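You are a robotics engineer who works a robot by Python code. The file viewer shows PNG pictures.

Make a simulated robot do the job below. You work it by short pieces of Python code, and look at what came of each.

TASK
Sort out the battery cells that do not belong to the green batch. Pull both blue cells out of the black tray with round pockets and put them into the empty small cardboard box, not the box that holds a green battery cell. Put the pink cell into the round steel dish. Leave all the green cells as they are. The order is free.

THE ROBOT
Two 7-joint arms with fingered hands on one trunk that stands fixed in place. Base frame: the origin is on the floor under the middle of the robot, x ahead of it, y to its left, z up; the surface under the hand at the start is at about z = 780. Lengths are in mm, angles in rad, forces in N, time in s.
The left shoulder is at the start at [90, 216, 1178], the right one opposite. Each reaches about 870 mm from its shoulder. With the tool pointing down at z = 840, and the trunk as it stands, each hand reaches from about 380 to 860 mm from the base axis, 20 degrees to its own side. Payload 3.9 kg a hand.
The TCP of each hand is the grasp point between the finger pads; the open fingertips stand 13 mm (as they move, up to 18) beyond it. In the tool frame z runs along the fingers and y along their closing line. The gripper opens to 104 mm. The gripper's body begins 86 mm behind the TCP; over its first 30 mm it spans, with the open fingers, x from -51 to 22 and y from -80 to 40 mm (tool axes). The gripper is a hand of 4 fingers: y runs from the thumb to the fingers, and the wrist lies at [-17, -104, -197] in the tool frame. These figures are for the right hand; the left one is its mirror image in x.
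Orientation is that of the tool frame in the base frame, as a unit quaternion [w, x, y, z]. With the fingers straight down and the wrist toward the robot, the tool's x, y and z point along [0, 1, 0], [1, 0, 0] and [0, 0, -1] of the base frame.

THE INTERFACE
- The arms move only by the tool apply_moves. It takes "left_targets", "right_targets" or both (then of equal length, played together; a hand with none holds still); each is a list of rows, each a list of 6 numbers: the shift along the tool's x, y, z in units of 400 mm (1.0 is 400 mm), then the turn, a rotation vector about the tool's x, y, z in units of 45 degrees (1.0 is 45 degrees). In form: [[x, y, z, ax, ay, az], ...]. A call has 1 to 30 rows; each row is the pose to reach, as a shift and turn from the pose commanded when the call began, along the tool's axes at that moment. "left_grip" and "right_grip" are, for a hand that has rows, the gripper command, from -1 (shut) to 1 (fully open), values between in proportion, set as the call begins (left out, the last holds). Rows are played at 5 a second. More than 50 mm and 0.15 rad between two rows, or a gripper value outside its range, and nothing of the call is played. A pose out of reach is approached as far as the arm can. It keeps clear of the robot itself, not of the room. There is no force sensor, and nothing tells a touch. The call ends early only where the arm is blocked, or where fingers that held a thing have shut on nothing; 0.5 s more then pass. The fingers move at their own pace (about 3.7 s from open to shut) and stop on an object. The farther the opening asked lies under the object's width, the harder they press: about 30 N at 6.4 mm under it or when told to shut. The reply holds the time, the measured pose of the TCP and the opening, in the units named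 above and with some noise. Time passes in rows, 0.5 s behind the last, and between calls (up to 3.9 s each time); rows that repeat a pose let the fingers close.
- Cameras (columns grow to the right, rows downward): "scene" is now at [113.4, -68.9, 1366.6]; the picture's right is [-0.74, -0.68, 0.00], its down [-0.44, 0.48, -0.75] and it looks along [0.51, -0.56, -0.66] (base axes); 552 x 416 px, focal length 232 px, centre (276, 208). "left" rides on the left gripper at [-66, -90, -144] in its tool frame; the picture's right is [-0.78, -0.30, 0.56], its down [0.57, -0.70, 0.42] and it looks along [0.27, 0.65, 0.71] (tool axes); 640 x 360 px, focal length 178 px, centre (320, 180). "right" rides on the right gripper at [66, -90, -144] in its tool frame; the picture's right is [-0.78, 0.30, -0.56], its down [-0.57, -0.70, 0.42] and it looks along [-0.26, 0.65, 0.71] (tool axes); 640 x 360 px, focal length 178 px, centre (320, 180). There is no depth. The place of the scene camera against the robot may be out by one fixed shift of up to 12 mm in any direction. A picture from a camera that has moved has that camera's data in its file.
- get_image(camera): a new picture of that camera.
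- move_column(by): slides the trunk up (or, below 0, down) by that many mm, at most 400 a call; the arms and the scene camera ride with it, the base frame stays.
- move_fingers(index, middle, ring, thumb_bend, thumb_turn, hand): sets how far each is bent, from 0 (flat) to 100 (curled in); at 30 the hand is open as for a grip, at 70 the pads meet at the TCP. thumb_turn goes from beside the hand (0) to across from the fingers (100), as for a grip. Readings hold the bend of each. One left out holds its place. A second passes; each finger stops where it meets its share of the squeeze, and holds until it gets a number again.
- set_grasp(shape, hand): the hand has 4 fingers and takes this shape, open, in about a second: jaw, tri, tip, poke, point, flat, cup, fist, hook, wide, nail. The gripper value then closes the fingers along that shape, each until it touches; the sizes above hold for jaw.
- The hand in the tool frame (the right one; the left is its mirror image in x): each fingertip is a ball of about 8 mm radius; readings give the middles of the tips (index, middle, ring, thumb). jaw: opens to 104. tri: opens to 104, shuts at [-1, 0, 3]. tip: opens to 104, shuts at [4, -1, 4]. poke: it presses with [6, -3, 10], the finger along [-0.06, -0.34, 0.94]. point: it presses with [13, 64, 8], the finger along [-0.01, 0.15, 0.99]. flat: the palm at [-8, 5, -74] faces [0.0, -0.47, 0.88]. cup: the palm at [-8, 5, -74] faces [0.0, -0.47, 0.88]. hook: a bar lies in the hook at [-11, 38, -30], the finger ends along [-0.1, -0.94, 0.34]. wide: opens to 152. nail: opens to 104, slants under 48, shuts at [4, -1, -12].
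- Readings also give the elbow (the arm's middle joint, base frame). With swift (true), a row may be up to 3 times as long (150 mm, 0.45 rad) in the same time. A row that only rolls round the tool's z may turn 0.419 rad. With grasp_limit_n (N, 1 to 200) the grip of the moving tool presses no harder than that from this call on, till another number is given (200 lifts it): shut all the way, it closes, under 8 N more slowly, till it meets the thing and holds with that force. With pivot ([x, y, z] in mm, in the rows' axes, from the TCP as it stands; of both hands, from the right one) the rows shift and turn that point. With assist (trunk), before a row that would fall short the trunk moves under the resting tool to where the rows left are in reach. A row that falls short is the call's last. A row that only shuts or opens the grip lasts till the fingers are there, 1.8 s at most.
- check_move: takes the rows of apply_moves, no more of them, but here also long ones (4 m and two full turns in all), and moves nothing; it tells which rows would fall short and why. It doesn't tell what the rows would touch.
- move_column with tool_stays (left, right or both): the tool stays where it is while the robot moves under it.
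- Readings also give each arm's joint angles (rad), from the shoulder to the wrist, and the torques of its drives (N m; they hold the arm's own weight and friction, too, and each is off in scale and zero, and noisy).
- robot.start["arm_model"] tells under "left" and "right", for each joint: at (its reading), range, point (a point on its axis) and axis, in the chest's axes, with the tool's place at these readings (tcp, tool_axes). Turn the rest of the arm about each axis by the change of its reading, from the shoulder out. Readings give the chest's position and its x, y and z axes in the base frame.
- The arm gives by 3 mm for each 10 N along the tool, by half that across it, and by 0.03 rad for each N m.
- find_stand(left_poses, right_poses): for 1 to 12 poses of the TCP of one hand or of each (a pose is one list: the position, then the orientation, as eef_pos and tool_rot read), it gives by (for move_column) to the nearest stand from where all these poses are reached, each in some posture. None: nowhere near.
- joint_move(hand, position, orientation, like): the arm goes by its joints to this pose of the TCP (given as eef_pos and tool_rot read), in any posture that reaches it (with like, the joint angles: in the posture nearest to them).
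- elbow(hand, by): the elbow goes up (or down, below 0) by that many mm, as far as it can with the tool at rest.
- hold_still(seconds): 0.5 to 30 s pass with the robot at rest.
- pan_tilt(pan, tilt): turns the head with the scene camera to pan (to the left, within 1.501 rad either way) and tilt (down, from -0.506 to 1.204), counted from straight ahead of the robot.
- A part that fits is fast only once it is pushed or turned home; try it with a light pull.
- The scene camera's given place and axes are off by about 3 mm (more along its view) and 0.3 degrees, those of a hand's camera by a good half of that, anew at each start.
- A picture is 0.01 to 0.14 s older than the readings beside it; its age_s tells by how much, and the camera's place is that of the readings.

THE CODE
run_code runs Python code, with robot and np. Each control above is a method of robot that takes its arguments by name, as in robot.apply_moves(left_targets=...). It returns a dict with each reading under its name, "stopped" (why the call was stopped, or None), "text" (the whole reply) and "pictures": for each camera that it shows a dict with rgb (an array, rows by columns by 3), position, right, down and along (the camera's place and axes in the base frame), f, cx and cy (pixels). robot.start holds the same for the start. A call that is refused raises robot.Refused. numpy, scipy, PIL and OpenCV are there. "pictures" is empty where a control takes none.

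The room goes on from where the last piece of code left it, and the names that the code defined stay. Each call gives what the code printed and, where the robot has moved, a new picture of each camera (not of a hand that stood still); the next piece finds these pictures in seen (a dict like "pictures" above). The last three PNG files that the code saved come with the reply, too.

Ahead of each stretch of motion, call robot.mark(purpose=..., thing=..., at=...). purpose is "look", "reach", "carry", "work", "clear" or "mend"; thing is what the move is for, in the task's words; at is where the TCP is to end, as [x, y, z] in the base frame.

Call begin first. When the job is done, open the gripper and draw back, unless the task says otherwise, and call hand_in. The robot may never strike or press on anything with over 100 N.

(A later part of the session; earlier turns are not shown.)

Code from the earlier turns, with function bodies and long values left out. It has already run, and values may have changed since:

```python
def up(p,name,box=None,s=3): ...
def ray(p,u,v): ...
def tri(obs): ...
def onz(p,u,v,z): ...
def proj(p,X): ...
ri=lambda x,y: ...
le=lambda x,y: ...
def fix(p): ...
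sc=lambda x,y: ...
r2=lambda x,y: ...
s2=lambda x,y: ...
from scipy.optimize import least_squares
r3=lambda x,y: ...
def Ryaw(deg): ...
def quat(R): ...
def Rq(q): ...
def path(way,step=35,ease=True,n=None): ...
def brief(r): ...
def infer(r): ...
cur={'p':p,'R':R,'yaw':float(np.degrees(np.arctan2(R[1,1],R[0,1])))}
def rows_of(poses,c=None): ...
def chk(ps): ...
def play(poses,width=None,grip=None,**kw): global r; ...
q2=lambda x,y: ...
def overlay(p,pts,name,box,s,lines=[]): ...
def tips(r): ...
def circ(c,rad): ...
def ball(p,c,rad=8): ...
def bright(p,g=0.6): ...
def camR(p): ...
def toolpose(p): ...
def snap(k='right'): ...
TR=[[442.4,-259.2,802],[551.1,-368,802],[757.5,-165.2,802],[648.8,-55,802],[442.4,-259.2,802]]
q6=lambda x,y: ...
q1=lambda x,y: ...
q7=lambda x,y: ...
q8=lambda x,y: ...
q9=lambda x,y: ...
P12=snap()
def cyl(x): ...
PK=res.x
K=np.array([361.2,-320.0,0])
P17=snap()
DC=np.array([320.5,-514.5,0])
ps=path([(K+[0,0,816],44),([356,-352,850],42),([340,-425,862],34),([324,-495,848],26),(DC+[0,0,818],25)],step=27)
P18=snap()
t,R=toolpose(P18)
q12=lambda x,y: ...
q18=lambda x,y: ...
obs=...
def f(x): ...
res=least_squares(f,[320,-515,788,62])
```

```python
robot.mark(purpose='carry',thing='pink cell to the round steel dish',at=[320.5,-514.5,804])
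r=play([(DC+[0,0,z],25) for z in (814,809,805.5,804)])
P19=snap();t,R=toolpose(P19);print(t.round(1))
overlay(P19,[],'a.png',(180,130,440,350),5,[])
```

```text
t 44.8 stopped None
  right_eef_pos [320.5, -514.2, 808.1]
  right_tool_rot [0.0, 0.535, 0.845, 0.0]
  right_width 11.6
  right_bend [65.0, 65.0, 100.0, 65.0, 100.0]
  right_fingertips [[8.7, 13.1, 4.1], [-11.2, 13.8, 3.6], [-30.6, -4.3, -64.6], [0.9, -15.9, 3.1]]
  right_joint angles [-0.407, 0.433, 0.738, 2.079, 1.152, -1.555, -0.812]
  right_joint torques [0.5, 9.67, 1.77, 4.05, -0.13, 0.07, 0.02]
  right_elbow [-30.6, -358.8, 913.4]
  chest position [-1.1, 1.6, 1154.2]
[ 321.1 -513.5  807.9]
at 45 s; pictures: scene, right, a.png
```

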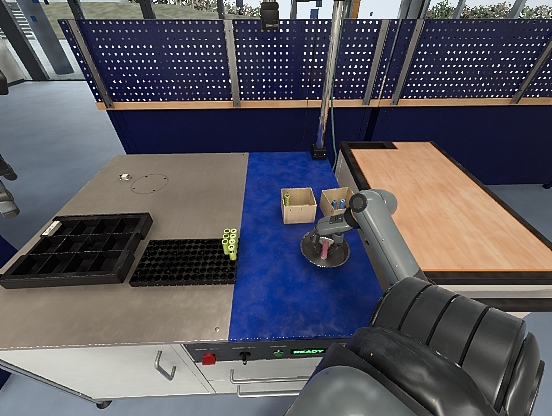

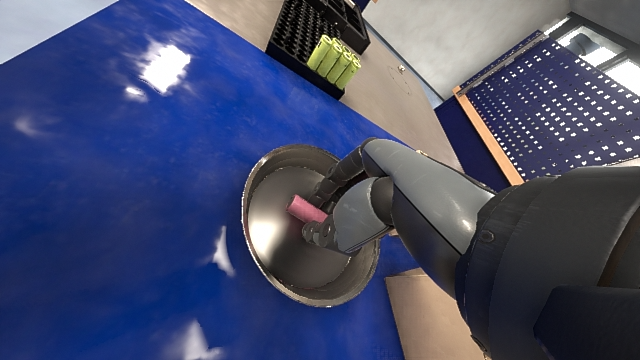

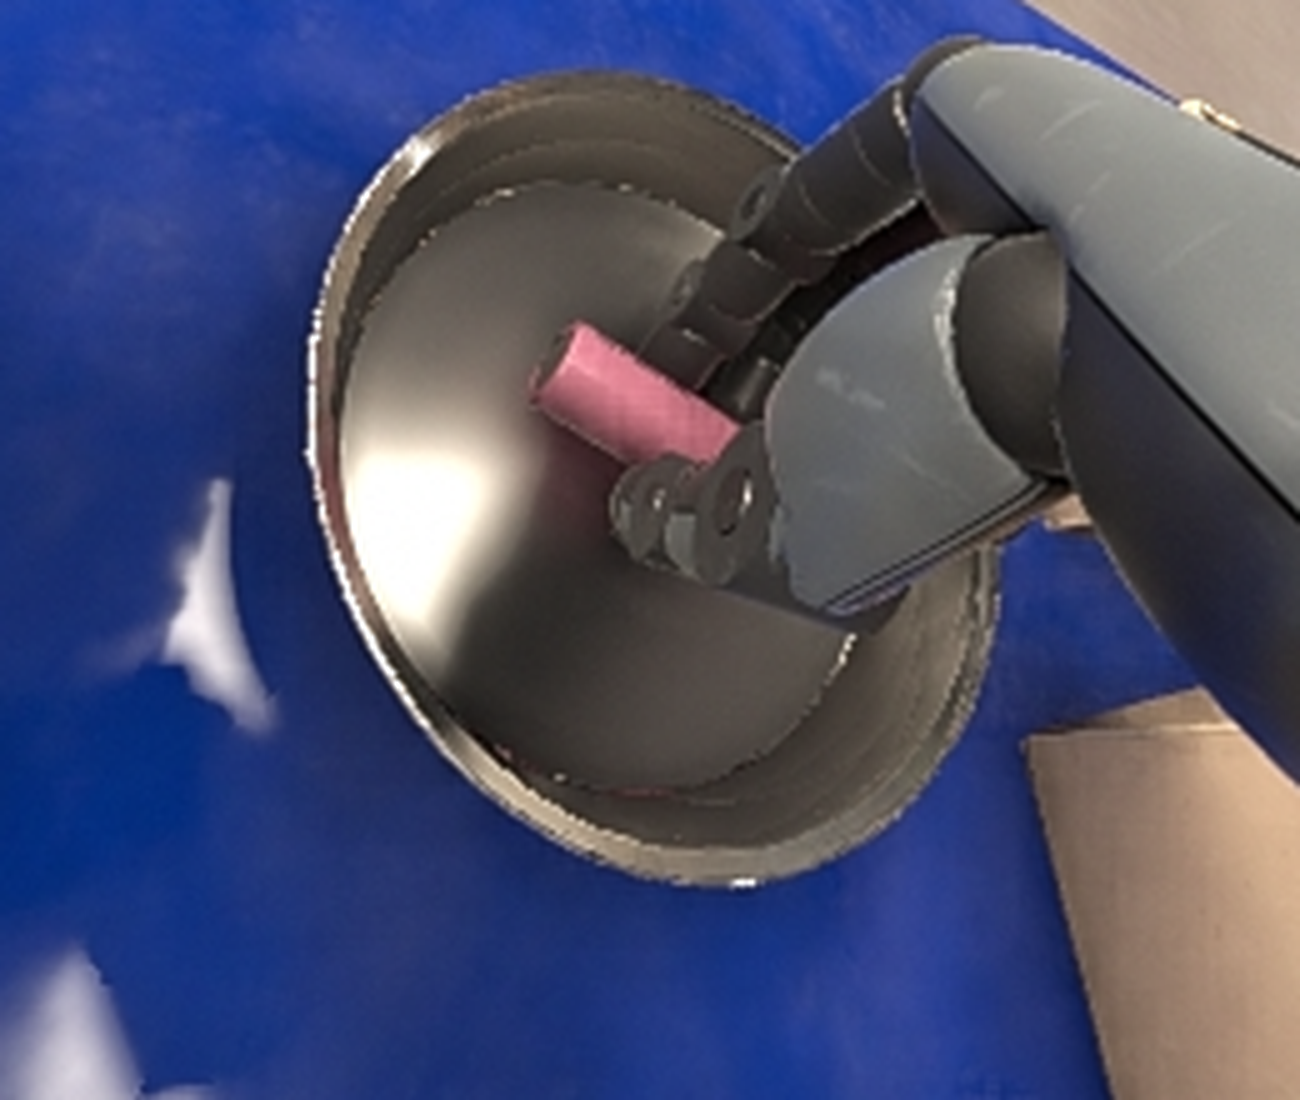

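```python
robot.mark(purpose='clear',thing='pink cell in the round steel dish',at=[375,-480,985])
save=dict(cur);cur['p']=DC+[0,0,809]
ps2=path([(DC+[0,0,850],25),([345,-500,925],18),([375,-480,985],8)],step=32)
cur.update(save)
r=play([(DC+[0,0,808],25)]+[(DC+[0,0,809],25)]*4+ps2,width=42)
P20=snap();S20=fix(snap('scene'));L20=snap('left')
up(P20,'a.png',(100,40,440,360),4)
up(S20,'b.png',(120,160,380,320),5)
overlay(L20,[],'c.png',(400,140,640,320),4,[TR])
```

```text
t 47.9 stopped None
  right_eef_pos [376.4, -481.4, 985.4]
  right_tool_rot [-0.001, 0.655, 0.756, 0.0]
  right_width 40.4
  right_bend [53.0, 54.0, 95.0, 55.0, 100.0]
  right_fingertips [[8.9, 28.6, 5.6], [-11.3, 28.5, 3.7], [-29.7, -7.9, -54.3], [0.8, -29.5, 2.4]]
  right_joint angles [-0.262, 0.726, 0.798, 2.32, 1.171, -1.709, -0.089]
  right_joint torques [2.72, 11.93, 4.31, 3.48, -0.34, 1.05, -0.02]
  right_elbow [19.9, -429.8, 955.0]
  chest position [0.6, -0.4, 1152.2]
at 48 s; pictures: scene, right, a.png, b.png, c.png
```

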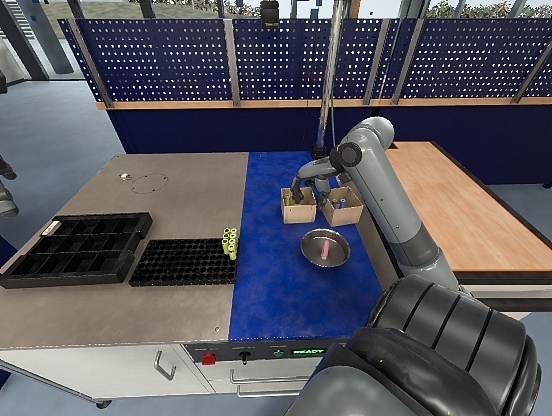

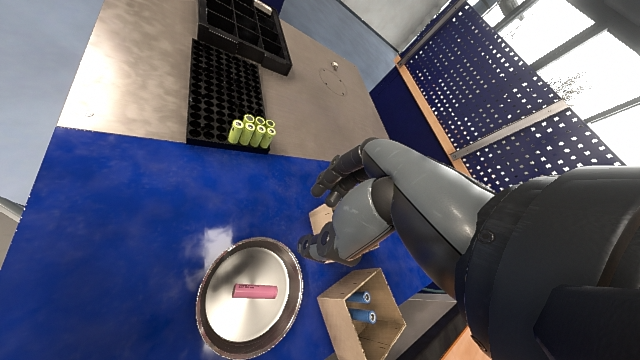

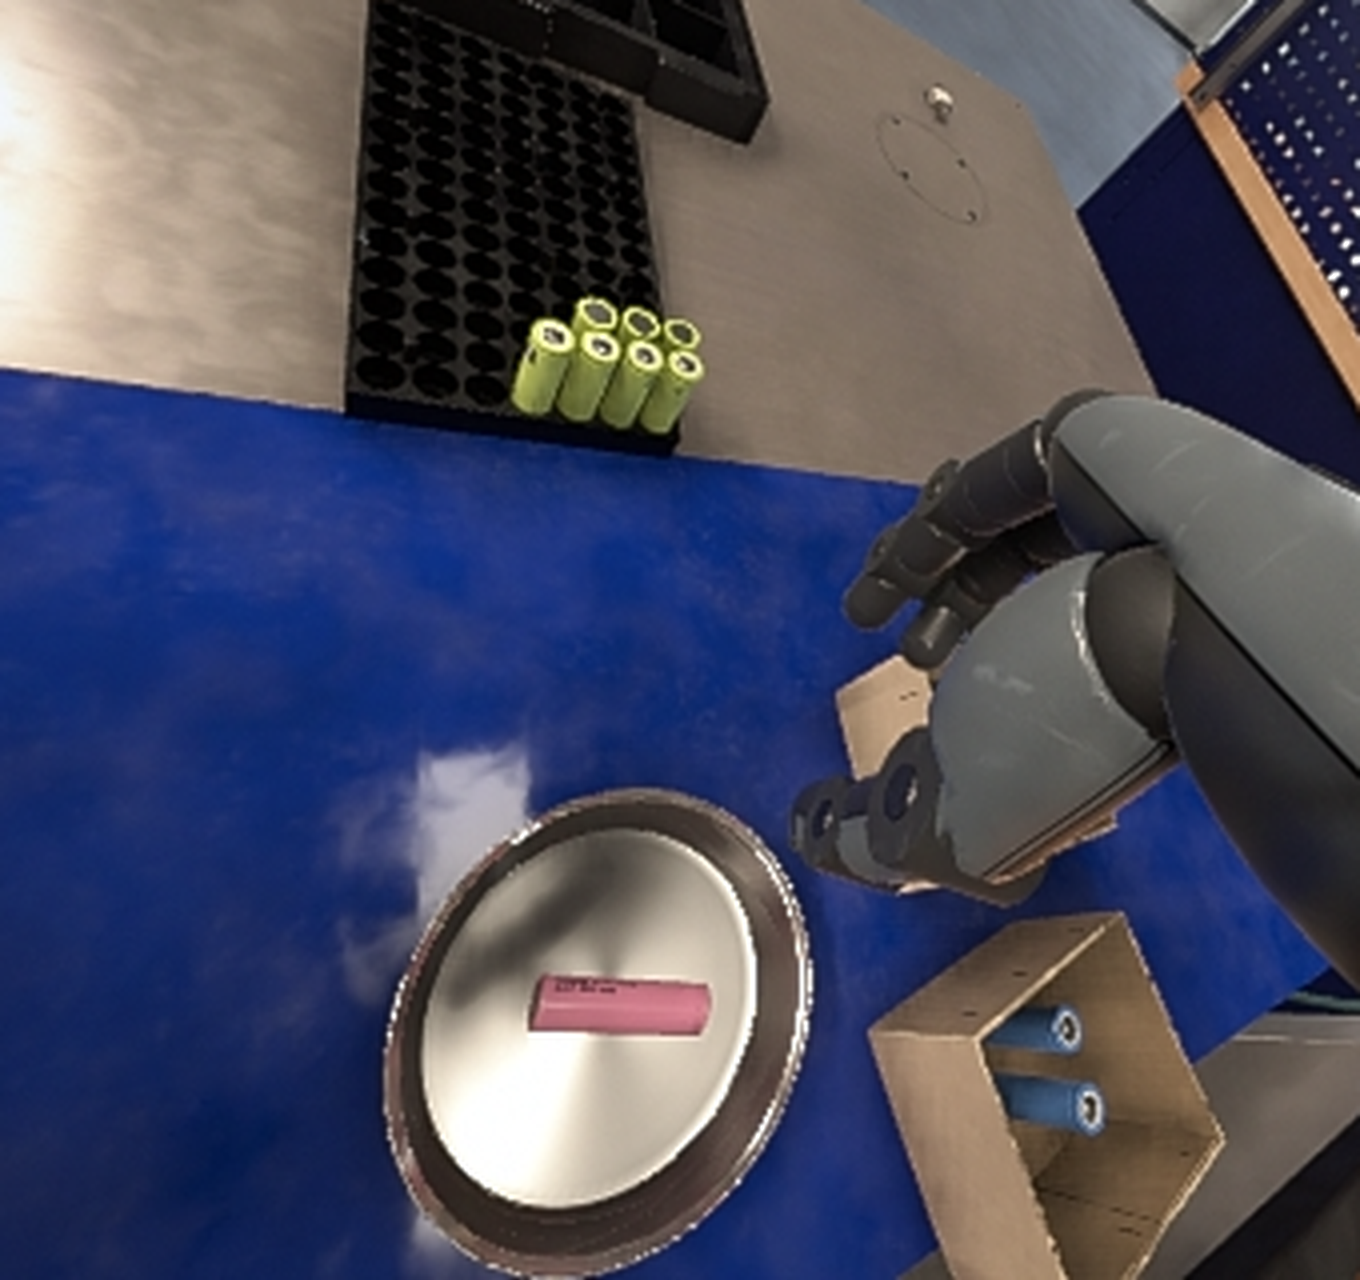

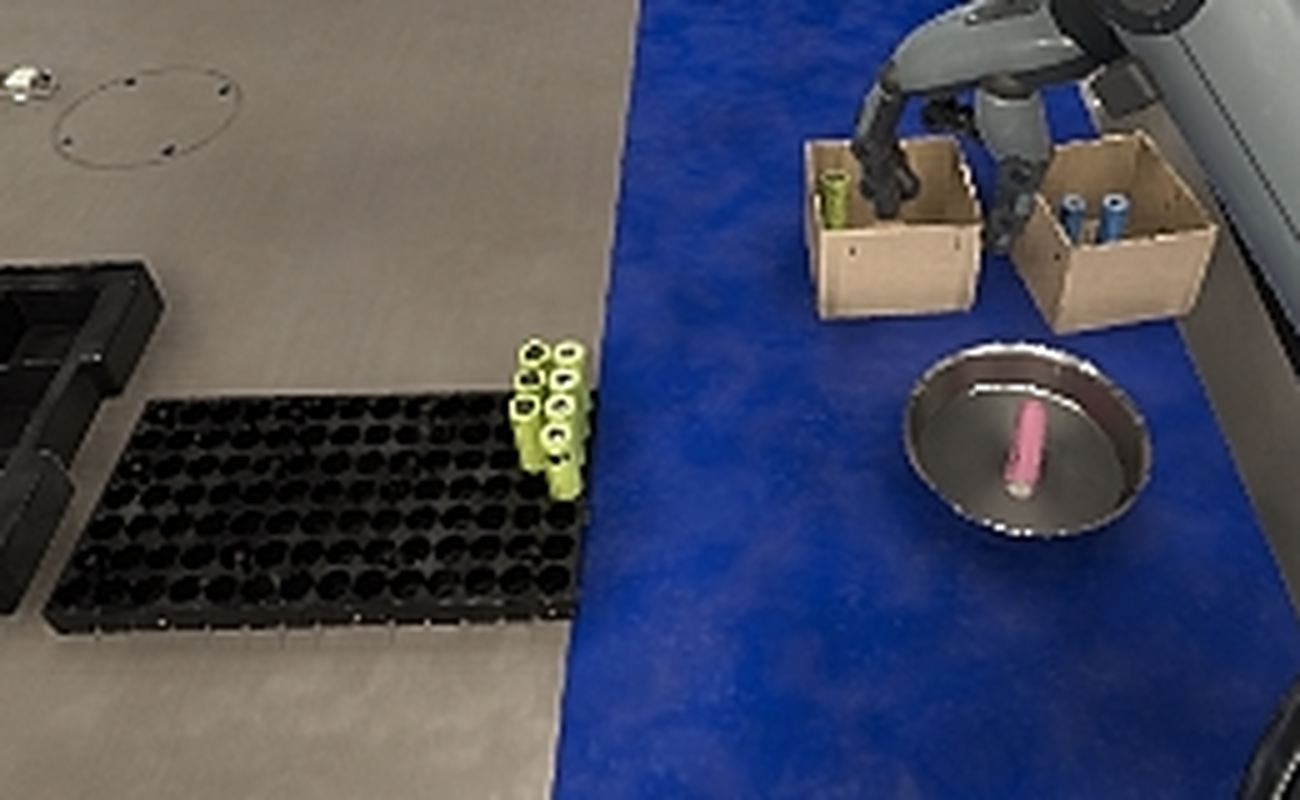

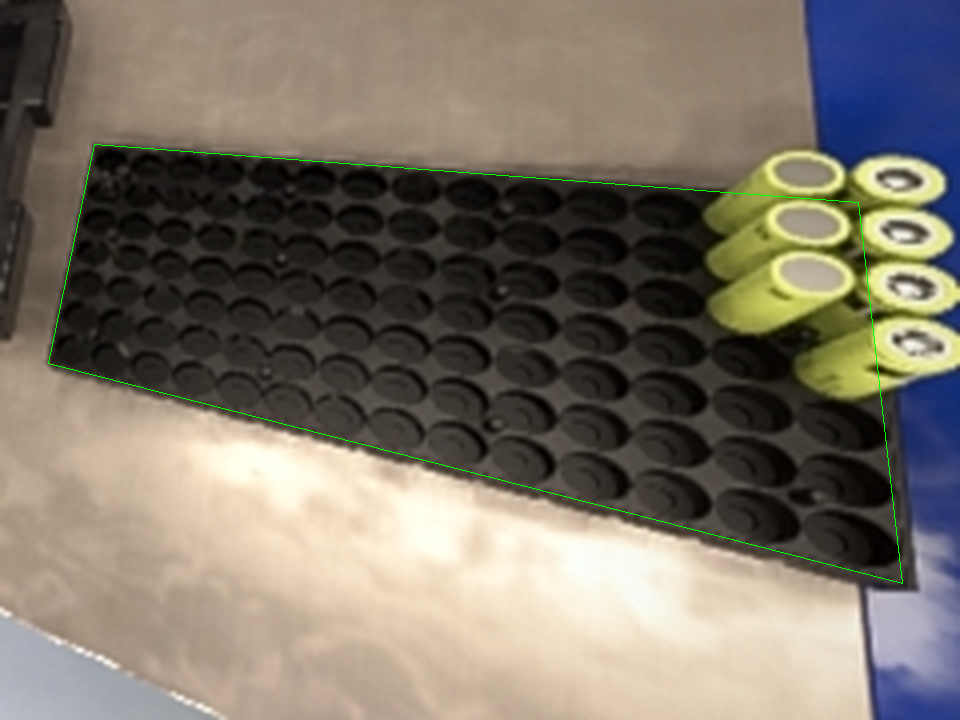

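```python
robot.mark(purpose='clear',thing='hand clear of the sorted cells',at=[388,-475,1030])
r=play(path([([388,-475,1030],2)],n=7),grip=1)
```

```text
t 49.7 stopped None
  right_eef_pos [389.0, -475.0, 1031.3]
  right_tool_rot [-0.002, 0.695, 0.719, 0.0]
  right_width 98.8
  right_bend [31.0, 30.0, 95.0, 32.0, 97.0]
  right_fingertips [[11.9, 58.9, 3.4], [-10.1, 60.1, 3.2], [-29.7, -7.9, -54.3], [-0.2, -59.8, 0.9]]
  right_joint angles [-0.236, 0.874, 0.812, 2.328, 1.208, -1.726, 0.126]
  right_joint torques [4.06, 13.6, 4.24, 1.96, -0.55, 1.04, -0.03]
  right_elbow [32.5, -457.5, 987.4]
  chest position [0.4, -0.3, 1152.3]
at 50 s; pictures: scene, right
```

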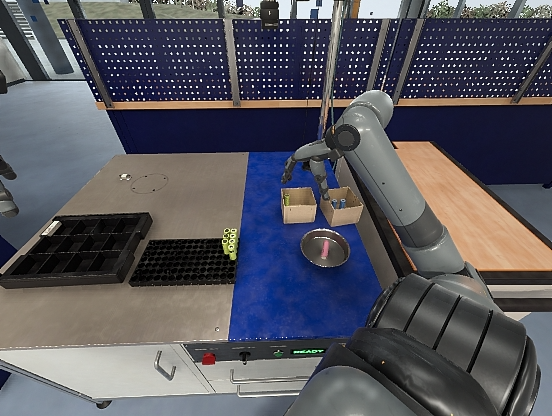

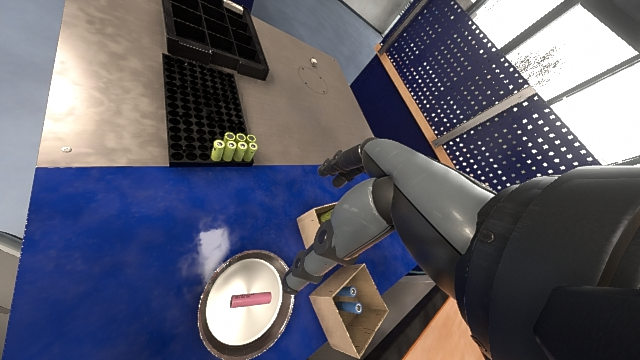

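Request:
hand_in()

```text
Handed in.
```

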